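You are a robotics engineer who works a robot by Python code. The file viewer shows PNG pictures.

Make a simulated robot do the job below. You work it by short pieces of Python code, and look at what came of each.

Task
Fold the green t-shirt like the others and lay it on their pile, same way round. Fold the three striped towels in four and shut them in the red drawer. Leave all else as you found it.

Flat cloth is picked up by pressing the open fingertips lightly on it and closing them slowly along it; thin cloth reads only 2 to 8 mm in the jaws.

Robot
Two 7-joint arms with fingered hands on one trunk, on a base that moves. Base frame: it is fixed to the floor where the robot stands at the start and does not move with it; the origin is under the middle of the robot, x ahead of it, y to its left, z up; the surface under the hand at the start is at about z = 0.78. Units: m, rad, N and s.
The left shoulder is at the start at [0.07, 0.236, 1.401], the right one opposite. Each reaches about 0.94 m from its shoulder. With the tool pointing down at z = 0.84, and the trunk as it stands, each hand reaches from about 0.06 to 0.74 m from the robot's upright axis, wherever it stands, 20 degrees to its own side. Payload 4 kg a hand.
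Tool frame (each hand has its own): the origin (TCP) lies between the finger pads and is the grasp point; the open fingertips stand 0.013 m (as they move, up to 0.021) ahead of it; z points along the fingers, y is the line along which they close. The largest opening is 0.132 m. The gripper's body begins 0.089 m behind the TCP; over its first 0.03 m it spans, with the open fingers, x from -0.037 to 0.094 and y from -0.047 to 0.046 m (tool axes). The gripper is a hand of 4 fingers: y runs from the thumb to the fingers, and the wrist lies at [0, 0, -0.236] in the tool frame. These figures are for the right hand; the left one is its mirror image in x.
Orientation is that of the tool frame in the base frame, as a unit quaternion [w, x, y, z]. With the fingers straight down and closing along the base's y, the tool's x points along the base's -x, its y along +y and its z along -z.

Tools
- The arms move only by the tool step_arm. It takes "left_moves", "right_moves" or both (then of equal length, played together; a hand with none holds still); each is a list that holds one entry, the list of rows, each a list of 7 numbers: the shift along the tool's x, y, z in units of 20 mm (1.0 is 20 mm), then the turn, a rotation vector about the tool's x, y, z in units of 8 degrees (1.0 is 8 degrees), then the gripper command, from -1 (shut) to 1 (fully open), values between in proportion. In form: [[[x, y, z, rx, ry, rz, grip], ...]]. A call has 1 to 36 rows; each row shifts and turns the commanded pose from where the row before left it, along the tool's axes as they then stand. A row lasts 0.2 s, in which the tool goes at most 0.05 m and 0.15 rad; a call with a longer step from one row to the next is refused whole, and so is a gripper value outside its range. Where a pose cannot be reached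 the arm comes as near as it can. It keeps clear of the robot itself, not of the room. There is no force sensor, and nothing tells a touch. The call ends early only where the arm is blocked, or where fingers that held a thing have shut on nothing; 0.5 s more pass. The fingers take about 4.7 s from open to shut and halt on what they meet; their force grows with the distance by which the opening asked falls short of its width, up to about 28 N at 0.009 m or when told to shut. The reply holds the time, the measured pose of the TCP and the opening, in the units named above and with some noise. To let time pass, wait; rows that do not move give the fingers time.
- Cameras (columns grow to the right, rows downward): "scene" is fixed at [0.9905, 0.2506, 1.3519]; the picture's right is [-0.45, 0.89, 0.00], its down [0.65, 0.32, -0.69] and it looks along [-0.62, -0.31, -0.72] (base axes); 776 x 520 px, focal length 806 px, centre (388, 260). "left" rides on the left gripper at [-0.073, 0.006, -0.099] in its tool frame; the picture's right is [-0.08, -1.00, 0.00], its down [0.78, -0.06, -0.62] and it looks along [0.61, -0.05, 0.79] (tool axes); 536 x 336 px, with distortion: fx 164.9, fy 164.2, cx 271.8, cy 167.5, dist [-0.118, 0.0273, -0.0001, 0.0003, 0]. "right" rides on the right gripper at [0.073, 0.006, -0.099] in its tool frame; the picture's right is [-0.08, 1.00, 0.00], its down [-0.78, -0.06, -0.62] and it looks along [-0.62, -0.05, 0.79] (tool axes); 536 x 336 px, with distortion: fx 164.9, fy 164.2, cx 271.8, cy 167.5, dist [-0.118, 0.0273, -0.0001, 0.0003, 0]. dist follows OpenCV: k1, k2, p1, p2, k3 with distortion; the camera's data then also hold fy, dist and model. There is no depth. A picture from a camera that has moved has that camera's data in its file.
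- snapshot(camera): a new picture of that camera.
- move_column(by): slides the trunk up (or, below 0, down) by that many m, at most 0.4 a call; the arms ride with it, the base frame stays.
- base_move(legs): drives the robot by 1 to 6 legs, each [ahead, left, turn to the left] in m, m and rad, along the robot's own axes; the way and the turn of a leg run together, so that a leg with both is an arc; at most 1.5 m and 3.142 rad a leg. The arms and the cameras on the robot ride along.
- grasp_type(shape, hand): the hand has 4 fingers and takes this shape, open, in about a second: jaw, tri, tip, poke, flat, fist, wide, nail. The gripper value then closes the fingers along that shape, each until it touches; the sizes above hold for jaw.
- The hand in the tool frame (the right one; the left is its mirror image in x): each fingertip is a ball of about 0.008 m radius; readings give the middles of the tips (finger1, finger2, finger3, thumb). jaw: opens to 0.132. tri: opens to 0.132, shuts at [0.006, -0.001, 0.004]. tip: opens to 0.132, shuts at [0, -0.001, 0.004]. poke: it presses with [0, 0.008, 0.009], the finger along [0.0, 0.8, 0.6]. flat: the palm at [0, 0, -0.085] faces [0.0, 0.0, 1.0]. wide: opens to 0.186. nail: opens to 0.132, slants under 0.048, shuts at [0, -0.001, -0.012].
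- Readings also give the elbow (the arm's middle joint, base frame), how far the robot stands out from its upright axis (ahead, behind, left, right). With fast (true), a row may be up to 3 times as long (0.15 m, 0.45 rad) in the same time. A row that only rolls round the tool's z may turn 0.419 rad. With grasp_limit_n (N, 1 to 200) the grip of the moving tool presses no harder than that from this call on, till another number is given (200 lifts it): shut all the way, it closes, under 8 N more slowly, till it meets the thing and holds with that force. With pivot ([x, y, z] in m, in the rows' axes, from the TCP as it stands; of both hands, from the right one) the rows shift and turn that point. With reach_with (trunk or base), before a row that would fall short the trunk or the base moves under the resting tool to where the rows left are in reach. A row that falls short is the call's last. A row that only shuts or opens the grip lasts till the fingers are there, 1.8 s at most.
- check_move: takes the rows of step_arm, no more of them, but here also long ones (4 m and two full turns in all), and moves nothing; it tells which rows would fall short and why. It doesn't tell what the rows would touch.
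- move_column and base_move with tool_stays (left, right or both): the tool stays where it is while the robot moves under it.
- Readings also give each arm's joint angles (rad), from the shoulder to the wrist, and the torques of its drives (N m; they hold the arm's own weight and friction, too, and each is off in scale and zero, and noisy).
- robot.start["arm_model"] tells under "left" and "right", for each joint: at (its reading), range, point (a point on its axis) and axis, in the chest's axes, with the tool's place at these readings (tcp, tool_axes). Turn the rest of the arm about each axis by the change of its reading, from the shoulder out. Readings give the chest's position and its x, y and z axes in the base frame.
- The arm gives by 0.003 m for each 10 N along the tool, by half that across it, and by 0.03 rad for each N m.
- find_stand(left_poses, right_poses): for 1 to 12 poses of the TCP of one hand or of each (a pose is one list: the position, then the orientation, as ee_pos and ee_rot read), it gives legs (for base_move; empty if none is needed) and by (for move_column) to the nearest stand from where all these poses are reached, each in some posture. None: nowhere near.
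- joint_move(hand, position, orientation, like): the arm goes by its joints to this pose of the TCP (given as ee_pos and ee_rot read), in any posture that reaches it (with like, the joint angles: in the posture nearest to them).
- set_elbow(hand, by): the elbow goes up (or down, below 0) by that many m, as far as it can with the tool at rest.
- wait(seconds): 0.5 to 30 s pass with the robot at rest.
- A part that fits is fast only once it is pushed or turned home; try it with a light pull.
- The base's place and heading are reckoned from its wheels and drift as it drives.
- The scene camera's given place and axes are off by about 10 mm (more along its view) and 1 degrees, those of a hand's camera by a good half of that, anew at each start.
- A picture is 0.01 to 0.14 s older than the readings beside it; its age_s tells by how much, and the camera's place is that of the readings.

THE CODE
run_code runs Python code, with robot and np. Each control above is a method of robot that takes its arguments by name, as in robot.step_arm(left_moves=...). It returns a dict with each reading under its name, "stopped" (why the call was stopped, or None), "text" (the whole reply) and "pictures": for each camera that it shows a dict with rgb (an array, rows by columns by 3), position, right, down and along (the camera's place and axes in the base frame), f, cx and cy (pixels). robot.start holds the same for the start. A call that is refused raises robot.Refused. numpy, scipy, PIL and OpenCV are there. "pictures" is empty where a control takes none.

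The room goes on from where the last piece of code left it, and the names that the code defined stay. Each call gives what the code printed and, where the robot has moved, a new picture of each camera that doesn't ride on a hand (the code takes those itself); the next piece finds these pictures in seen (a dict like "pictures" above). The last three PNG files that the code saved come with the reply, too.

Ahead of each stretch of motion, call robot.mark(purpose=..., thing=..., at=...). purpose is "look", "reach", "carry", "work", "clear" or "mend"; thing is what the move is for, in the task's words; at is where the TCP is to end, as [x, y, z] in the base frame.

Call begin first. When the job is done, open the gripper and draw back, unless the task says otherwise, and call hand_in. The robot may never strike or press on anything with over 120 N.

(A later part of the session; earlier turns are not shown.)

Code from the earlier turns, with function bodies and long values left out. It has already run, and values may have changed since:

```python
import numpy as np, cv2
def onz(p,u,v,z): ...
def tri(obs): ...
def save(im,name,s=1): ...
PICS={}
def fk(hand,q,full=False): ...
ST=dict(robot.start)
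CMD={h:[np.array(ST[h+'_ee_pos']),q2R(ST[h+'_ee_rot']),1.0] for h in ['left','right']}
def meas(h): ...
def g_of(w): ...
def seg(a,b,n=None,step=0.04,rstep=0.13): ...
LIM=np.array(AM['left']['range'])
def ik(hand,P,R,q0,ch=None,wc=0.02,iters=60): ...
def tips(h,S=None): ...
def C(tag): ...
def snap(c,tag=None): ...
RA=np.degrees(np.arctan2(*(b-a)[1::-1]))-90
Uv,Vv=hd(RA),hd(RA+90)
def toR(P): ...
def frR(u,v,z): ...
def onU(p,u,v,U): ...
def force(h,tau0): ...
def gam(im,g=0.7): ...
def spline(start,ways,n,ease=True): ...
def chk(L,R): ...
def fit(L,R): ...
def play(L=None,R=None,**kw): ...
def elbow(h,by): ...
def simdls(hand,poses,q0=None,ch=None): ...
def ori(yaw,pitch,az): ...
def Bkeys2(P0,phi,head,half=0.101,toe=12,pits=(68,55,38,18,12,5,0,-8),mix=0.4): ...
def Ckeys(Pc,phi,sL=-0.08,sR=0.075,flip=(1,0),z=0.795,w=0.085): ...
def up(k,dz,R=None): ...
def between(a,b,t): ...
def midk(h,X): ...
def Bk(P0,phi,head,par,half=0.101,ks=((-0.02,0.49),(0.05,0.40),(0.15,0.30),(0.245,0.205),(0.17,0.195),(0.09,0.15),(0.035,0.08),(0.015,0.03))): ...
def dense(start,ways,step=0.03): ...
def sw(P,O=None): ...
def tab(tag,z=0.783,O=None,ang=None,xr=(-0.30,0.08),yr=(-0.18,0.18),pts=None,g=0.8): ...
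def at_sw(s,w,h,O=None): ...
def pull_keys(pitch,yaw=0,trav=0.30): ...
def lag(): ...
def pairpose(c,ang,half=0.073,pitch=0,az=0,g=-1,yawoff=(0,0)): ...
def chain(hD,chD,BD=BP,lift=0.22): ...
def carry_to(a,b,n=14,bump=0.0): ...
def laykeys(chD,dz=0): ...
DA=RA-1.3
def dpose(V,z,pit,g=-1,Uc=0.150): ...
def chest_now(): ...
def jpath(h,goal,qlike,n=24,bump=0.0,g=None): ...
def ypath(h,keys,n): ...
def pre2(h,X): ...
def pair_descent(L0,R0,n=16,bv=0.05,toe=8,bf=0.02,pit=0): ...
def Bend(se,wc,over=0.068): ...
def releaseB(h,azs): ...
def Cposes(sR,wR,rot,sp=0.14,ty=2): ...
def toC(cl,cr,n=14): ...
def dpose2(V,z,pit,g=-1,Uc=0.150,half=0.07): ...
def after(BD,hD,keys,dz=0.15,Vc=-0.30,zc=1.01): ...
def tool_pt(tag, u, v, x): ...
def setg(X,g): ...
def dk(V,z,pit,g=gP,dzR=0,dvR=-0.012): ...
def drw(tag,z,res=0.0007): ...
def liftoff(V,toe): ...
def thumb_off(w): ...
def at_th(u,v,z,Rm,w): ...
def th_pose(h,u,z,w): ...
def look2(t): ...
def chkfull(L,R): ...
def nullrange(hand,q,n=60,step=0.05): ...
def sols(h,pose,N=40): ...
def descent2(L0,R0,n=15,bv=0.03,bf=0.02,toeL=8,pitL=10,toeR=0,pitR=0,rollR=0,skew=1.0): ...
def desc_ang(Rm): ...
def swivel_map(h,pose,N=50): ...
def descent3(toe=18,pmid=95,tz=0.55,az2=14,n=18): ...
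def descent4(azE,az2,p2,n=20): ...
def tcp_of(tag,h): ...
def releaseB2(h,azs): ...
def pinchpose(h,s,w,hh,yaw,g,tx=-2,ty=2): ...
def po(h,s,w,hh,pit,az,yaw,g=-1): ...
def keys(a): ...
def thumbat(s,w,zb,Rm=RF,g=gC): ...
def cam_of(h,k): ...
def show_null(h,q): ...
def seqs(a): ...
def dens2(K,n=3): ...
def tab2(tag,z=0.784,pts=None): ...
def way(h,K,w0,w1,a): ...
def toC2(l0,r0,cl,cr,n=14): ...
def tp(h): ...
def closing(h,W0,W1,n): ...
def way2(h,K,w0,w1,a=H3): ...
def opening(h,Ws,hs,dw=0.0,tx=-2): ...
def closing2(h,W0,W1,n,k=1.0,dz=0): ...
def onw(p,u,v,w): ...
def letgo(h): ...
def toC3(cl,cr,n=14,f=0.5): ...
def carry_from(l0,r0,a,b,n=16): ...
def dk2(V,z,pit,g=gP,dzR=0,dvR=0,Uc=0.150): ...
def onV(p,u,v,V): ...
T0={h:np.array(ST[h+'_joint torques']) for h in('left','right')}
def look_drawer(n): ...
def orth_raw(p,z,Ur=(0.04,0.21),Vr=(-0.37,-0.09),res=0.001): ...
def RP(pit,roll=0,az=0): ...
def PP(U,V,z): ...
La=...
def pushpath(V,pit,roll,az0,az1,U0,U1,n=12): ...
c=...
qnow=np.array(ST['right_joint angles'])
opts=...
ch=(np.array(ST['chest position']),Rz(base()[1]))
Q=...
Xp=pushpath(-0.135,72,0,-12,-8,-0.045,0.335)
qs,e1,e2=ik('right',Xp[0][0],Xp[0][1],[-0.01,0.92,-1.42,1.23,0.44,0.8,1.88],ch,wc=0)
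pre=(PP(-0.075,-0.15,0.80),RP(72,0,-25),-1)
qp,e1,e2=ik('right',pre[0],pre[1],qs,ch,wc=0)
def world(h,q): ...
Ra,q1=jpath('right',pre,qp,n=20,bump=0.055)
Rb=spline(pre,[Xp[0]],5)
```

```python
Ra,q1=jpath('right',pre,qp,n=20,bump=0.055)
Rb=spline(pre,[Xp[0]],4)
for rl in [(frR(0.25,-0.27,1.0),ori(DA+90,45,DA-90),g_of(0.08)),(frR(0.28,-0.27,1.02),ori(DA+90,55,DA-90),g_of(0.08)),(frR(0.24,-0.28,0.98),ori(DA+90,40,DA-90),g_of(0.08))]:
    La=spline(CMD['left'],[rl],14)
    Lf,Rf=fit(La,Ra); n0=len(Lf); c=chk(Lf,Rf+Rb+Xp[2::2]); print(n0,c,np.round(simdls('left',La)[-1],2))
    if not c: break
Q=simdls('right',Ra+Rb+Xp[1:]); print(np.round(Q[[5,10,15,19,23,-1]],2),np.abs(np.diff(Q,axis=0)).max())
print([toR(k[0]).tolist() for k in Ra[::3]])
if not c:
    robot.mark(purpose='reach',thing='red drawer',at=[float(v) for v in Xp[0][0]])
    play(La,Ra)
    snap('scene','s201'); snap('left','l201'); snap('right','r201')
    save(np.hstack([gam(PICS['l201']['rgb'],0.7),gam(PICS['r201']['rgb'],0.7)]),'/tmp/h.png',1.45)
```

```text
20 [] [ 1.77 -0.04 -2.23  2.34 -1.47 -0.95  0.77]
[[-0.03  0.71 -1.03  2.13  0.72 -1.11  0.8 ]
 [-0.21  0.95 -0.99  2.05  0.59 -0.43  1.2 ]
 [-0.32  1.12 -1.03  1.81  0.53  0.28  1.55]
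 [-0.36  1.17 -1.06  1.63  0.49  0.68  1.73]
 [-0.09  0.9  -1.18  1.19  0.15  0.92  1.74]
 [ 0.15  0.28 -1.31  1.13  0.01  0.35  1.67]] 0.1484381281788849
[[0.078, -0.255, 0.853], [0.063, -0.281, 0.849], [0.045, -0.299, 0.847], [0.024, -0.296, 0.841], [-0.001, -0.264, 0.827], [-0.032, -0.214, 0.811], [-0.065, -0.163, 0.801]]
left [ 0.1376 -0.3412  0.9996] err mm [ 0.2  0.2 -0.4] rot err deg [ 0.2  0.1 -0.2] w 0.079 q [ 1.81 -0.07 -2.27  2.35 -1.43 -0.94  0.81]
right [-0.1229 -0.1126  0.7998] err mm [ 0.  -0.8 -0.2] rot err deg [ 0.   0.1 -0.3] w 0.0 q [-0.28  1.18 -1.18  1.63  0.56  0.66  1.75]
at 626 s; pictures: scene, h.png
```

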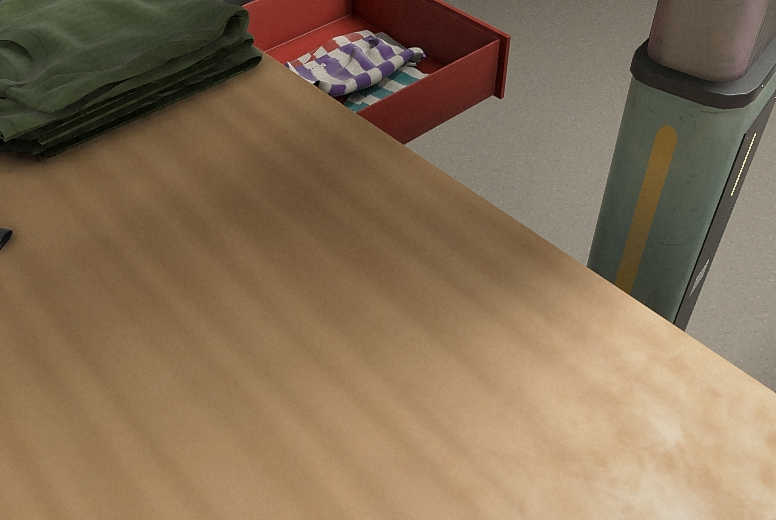

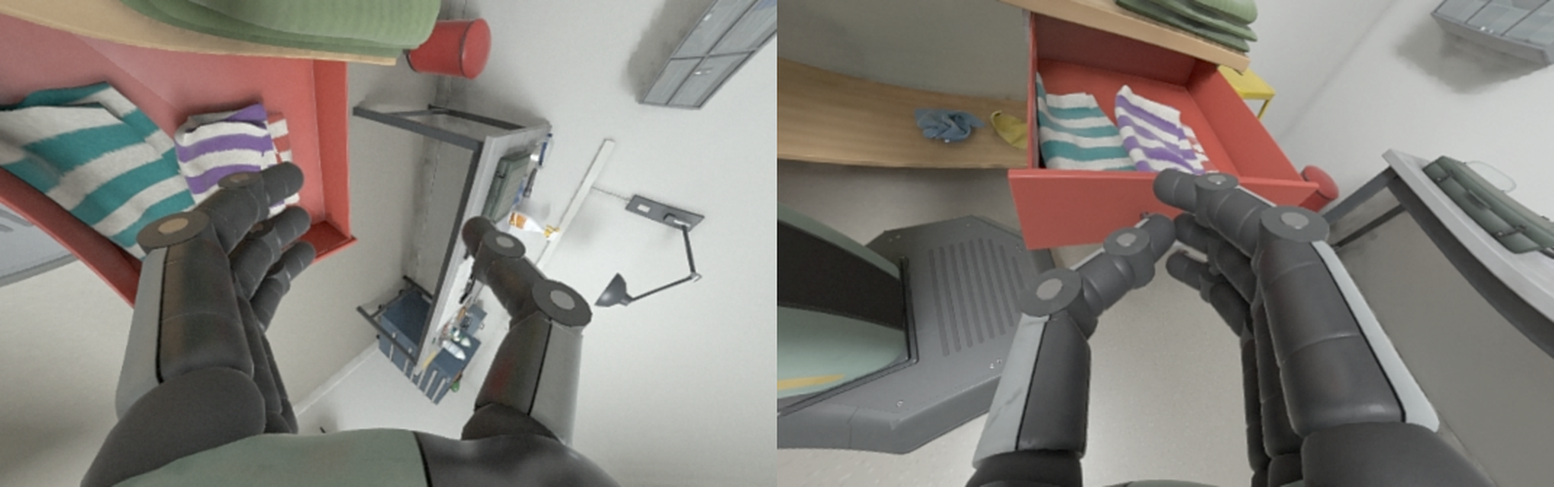

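```python
p=C('r201'); R_=lambda u,v:((u-777)/1.45,v/1.45)
print('teal corner',[toR(onU(p,*R_(1039,74),U)) for U in(0.24,0.26,0.28)])
print('purple top',[toR(onU(p,*R_(1124,86),U)) for U in(0.24,0.26)])
print('rim at table',toR(onU(p,*R_(1031,17),0.342)))
for U in(0.0,0.01,0.02): print(U,'panel corners',toR(onU(p,*R_(1009,172),U)),toR(onU(p,*R_(1027,248),U)),toR(onU(p,*R_(1318,184),U)),'post',toR(onU(p,*R_(1147,214),U)))
print('panel top by z',toR(onz(p,*R_(1009,172),0.746)),toR(onz(p,*R_(1318,184),0.746)))
print('tri',toR(tri([(p,*R_(1318,184)),(C('l201'),356/1.45,240/1.45)])[0]))
save(gam(PICS['r201']['rgb'][0:190,130:400],0.7),'/tmp/h.png',5)
```

```text
teal corner [array([ 0.24 , -0.099,  0.718]), array([ 0.26 , -0.099,  0.709]), array([ 0.28 , -0.099,  0.699])]
purple top [array([ 0.24 , -0.216,  0.718]), array([ 0.26 , -0.223,  0.709])]
rim at table [ 0.342 -0.094  0.749]
0.0 panel corners [ 0.    -0.075  0.77 ] [-0.    -0.074  0.674] [ 0.    -0.414  0.759] post [ 0.    -0.184  0.714]
0.01 panel corners [ 0.01  -0.074  0.761] [ 0.01  -0.072  0.657] [ 0.01  -0.439  0.749] post [ 0.01  -0.191  0.7  ]
0.02 panel corners [ 0.02  -0.072  0.751] [ 0.02 -0.07  0.64] [ 0.02  -0.464  0.739] post [ 0.02  -0.198  0.686]
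panel top by z [ 0.025 -0.071  0.746] [ 0.013 -0.446  0.746]
tri [ 0.007 -0.431  0.752]
at 626 s; pictures: h.png
```

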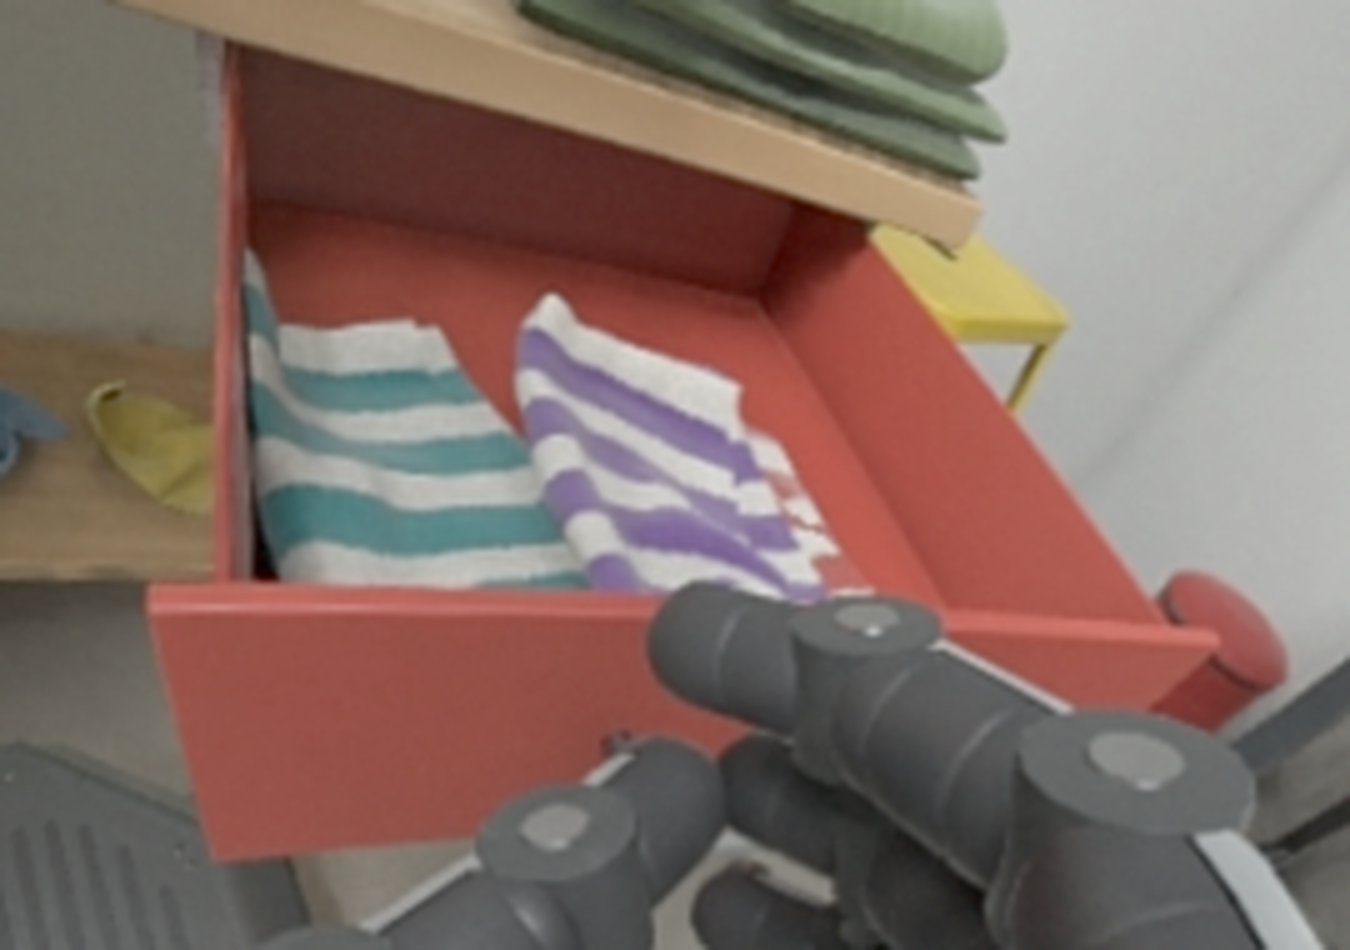

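```python
def PK(U):
    t=np.clip((U+0.045)/0.38,0,1); return (PP(U,-0.125,0.697),RP(73,0,-11+4*t),-1)
Rb=spline(CMD['right'],[(PP(-0.062,-0.13,0.725),RP(73,0,-15),-1),PK(-0.025)],7)
Rc=seg(Rb[-1],PK(-0.003),n=3)+spline(PK(-0.003),[PK(0.15),PK(0.312)],18)
c=chk(None,Rb+Rc+[PK(0.34)]); print(c); assert not c
play(None,Rb); T0['right']=np.array(ST['right_joint torques'])
robot.mark(purpose='work',thing='red drawer',at=[float(v) for v in PK(0.33)[0]])
play(None,Rc)
print('TCP',toR(meas('right')[0]),'cmd',toR(CMD['right'][0]),'tips',[toR(t).tolist() for t in tips('right')])
snap('scene','s202'); snap('right','r202'); snap('left','l202')
save(np.hstack([gam(PICS['l202']['rgb'],0.7),gam(PICS['r202']['rgb'],0.7)]),'/tmp/h.png',1.45)
```

```text
[]
right [-0.0669 -0.1081  0.6961] err mm [ 0.8 -0.7 -0.9] rot err deg [-0.3 -0.2  0.1] w 0.0 q [-0.05  0.87 -1.28  1.18  0.22  0.91  1.78]
right [ 0.2367 -0.2355  0.696 ] err mm [-7.8 -0.9 -1. ] rot err deg [-0.4 -0.6 -0.2] w 0.0 q [ 0.18  0.35 -1.4   1.14  0.1   0.43  1.75]
TCP [ 0.305 -0.136  0.696] cmd [ 0.312 -0.132  0.697] tips [[0.314, -0.134, 0.718], [0.31, -0.145, 0.695], [0.301, -0.143, 0.673], [0.309, -0.13, 0.694]]
at 633 s; pictures: scene, h.png
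```

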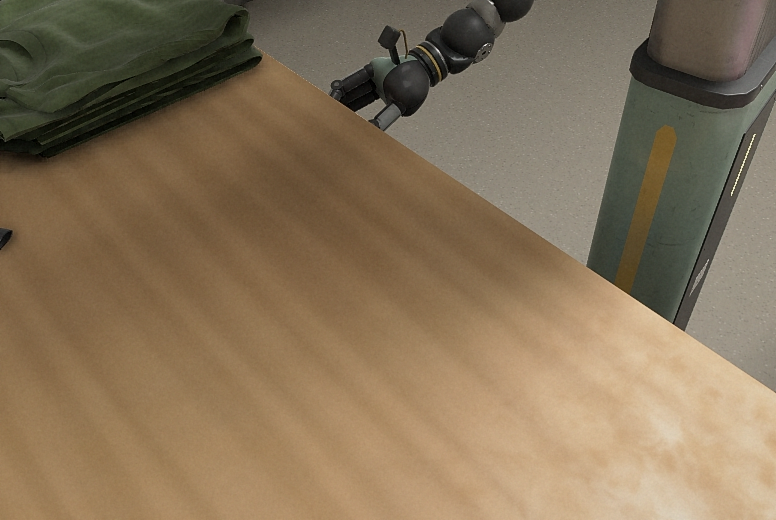

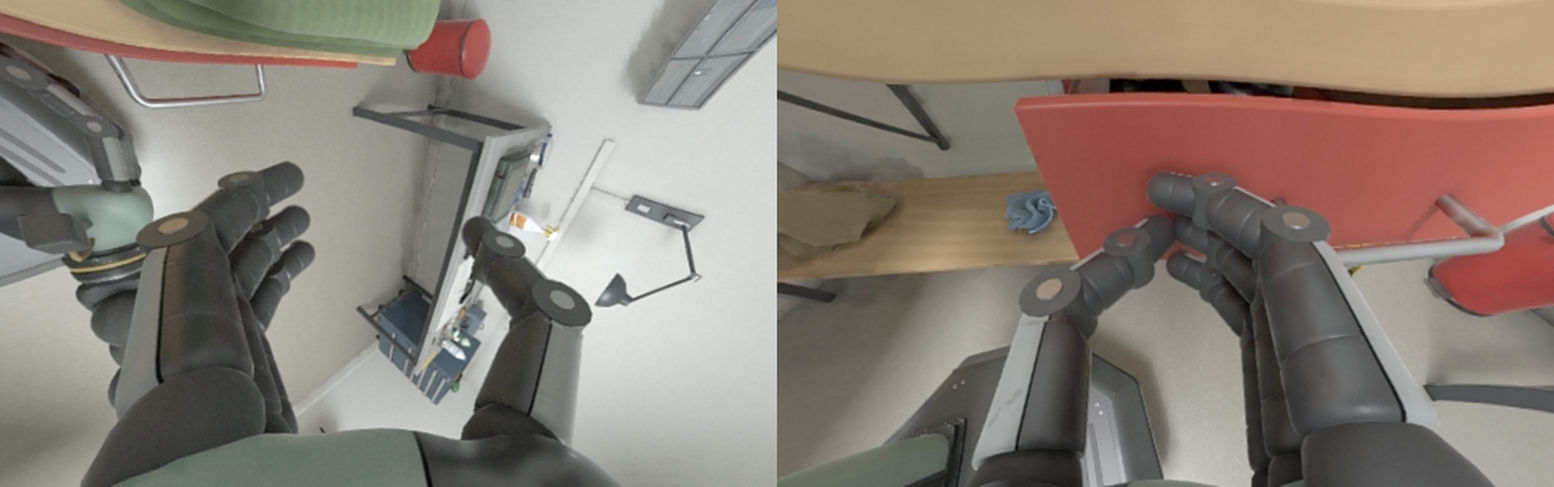

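```python
prevU=toR(meas('right')[0])[0]; tq=np.array(ST['right_joint torques'])
for Uc_,n in ((0.330,4),(0.337,2),(0.342,1),(0.346,1)):
    play(None,seg(CMD['right'],PK(Uc_),n=n),quiet=True)
    u=meas('right')[0]@Uv; lag=Uc_-u
    print(Uc_,round(u,4),'lag',round(lag*1000,1),'tipU',round(tips('right')[0]@Uv+0.008,4),'dF',np.round(force('right',tq)@Uv,1))
    if lag>0.0115: break
snap('scene','s203'); snap('right','r203'); snap('left','l203')
save(np.hstack([gam(PICS['l203']['rgb'],0.7),gam(PICS['r203']['rgb'],0.7)]),'/tmp/h.png',1.45)
```

```text
0.33 0.3225 lag 7.5 tipU 0.3393 dF -4.0
0.337 0.326 lag 11.0 tipU 0.3417 dF -10.9
0.342 0.3273 lag 14.7 tipU 0.3415 dF -14.9
at 635 s; pictures: scene, h.png
```

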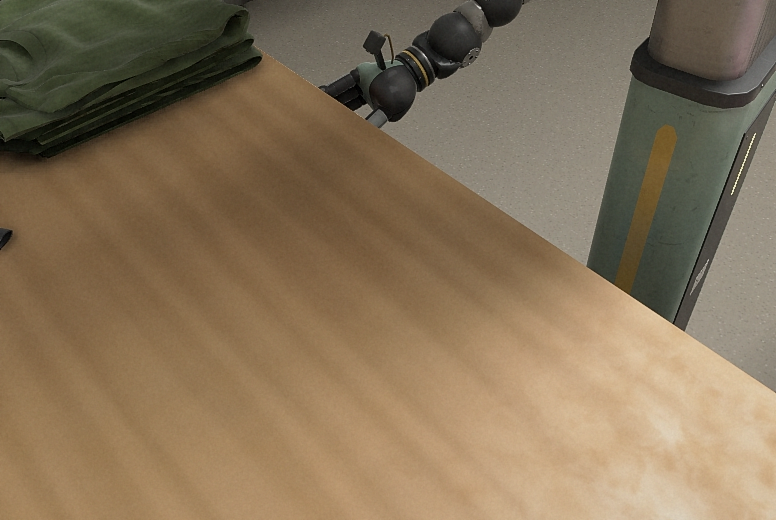

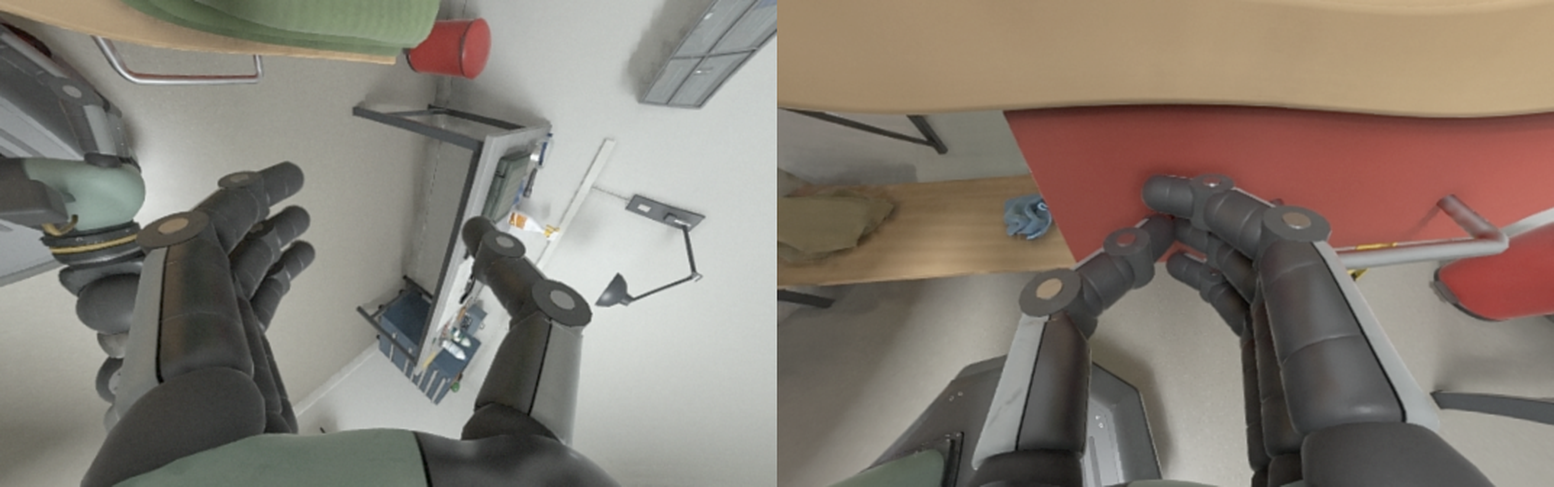

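```python
a=PK(0.28); b=(PP(0.19,-0.135,0.735),RP(70,0,-16),0.2); e=(PP(0.12,-0.15,0.79),RP(66,0,-26),1.0)
Rx=spline(CMD['right'],[a,b,e],14)
Lx=[(CMD['left'][0],CMD['left'][1],g) for g in np.linspace(CMD['left'][2],1,14)]
c=chk(Lx,Rx); print(c); assert not c
robot.mark(purpose='clear',thing='red drawer',at=[float(v) for v in e[0]])
play(Lx,Rx)
robot.wait(seconds=1.5)
snap('scene','s204'); snap('right','r204'); snap('left','l204')
save(np.vstack([gam(PICS['l204']['rgb'],0.8),gam(PICS['r204']['rgb'],0.8)]),'/tmp/h.png',2.0)
save(np.hstack([PICS['scene0']['rgb'],PICS['s204']['rgb']]),'/tmp/a.png')
for t in('l203','l204'):
    print(t,toR(onz(C(t),200/1.45,81/1.45,0.702)))
```

```text
[]
left [ 0.1379 -0.3419  0.9996] err mm [ 0.5 -0.5 -0.4] rot err deg [ 0.2  0.2 -0.2] w 0.132 q [ 1.81 -0.08 -2.27  2.35 -1.43 -0.94  0.81]
right [ 0.059  -0.1857  0.7891] err mm [ 1.3 -0.2 -0.9] rot err deg [-0.   0.  -0.1] w 0.0926 q [-0.03  0.91 -1.36  1.83  0.42  0.1   1.52]
l203 [ 0.299 -0.26   0.702]
l204 [ 0.3   -0.26   0.702]
at 641 s; pictures: scene, h.png, a.png
```

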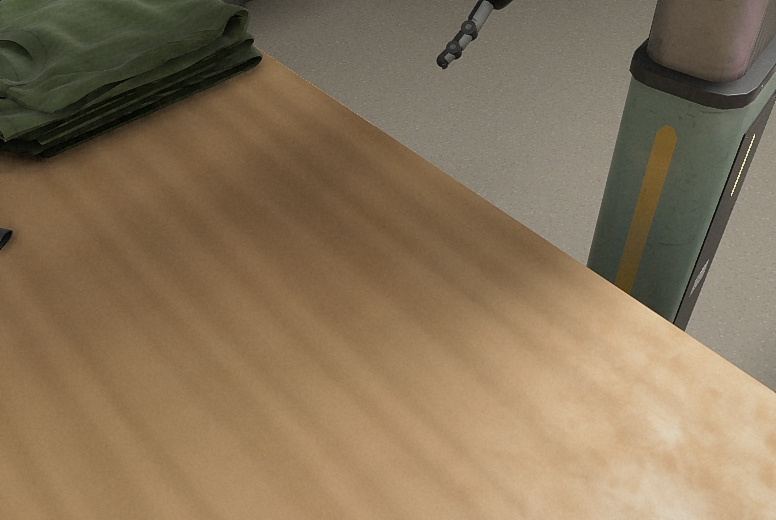

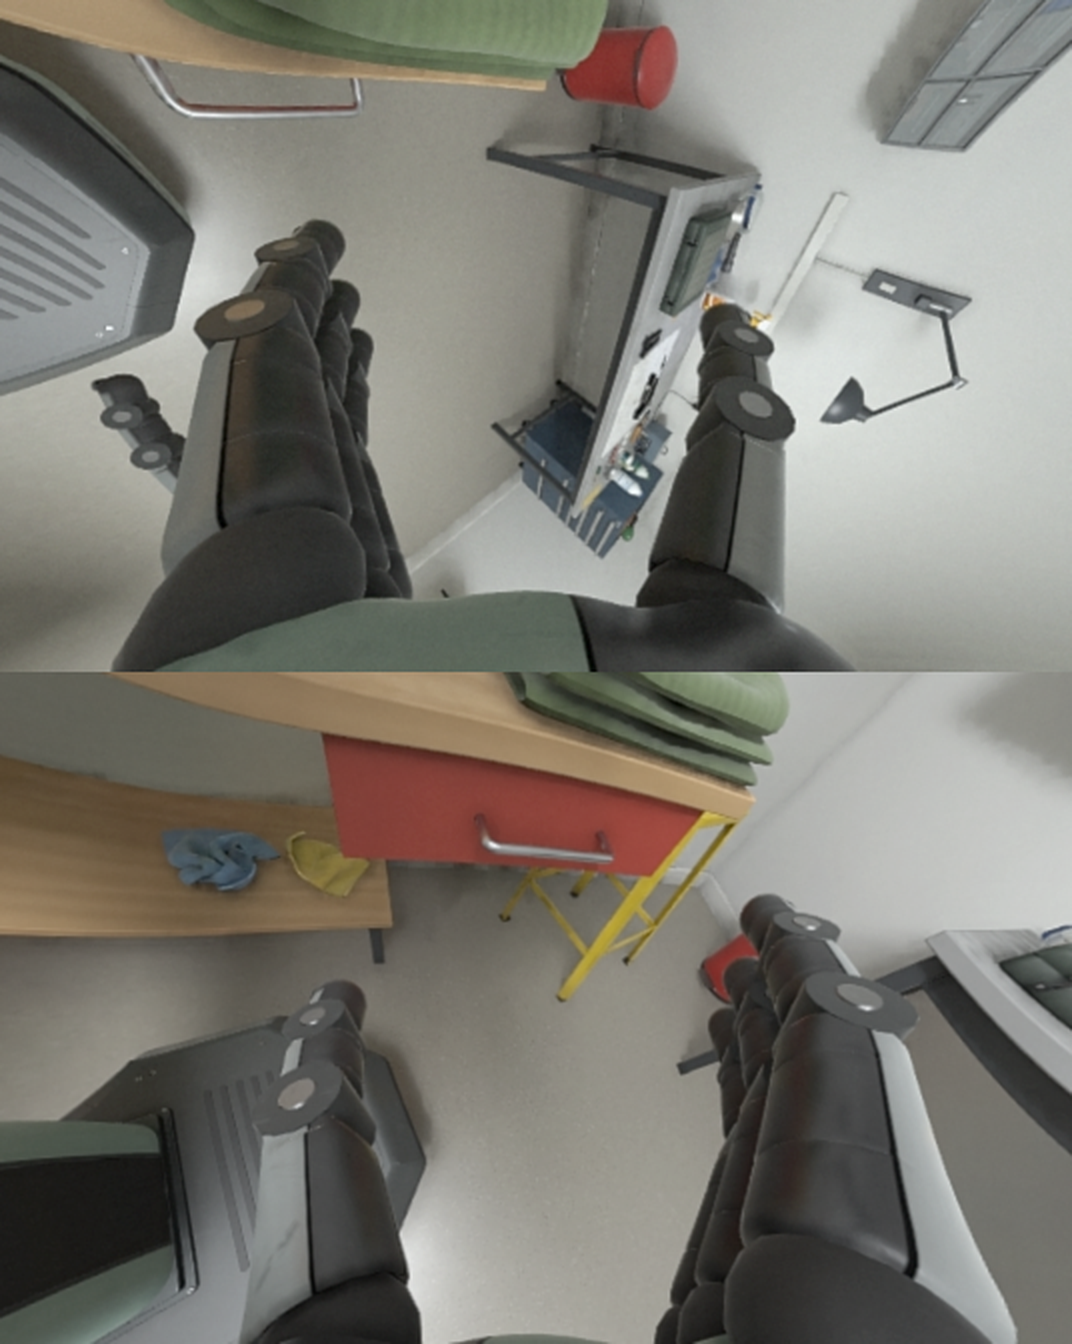

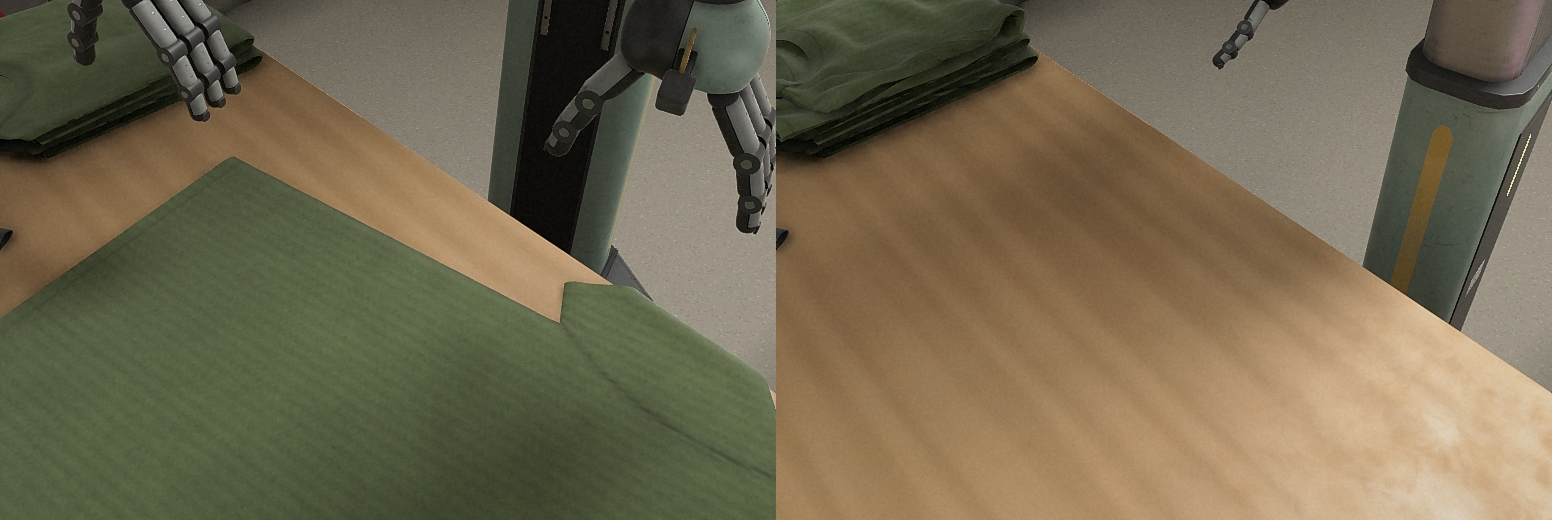

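Request:
hand_in()

```text
Handed in.
```

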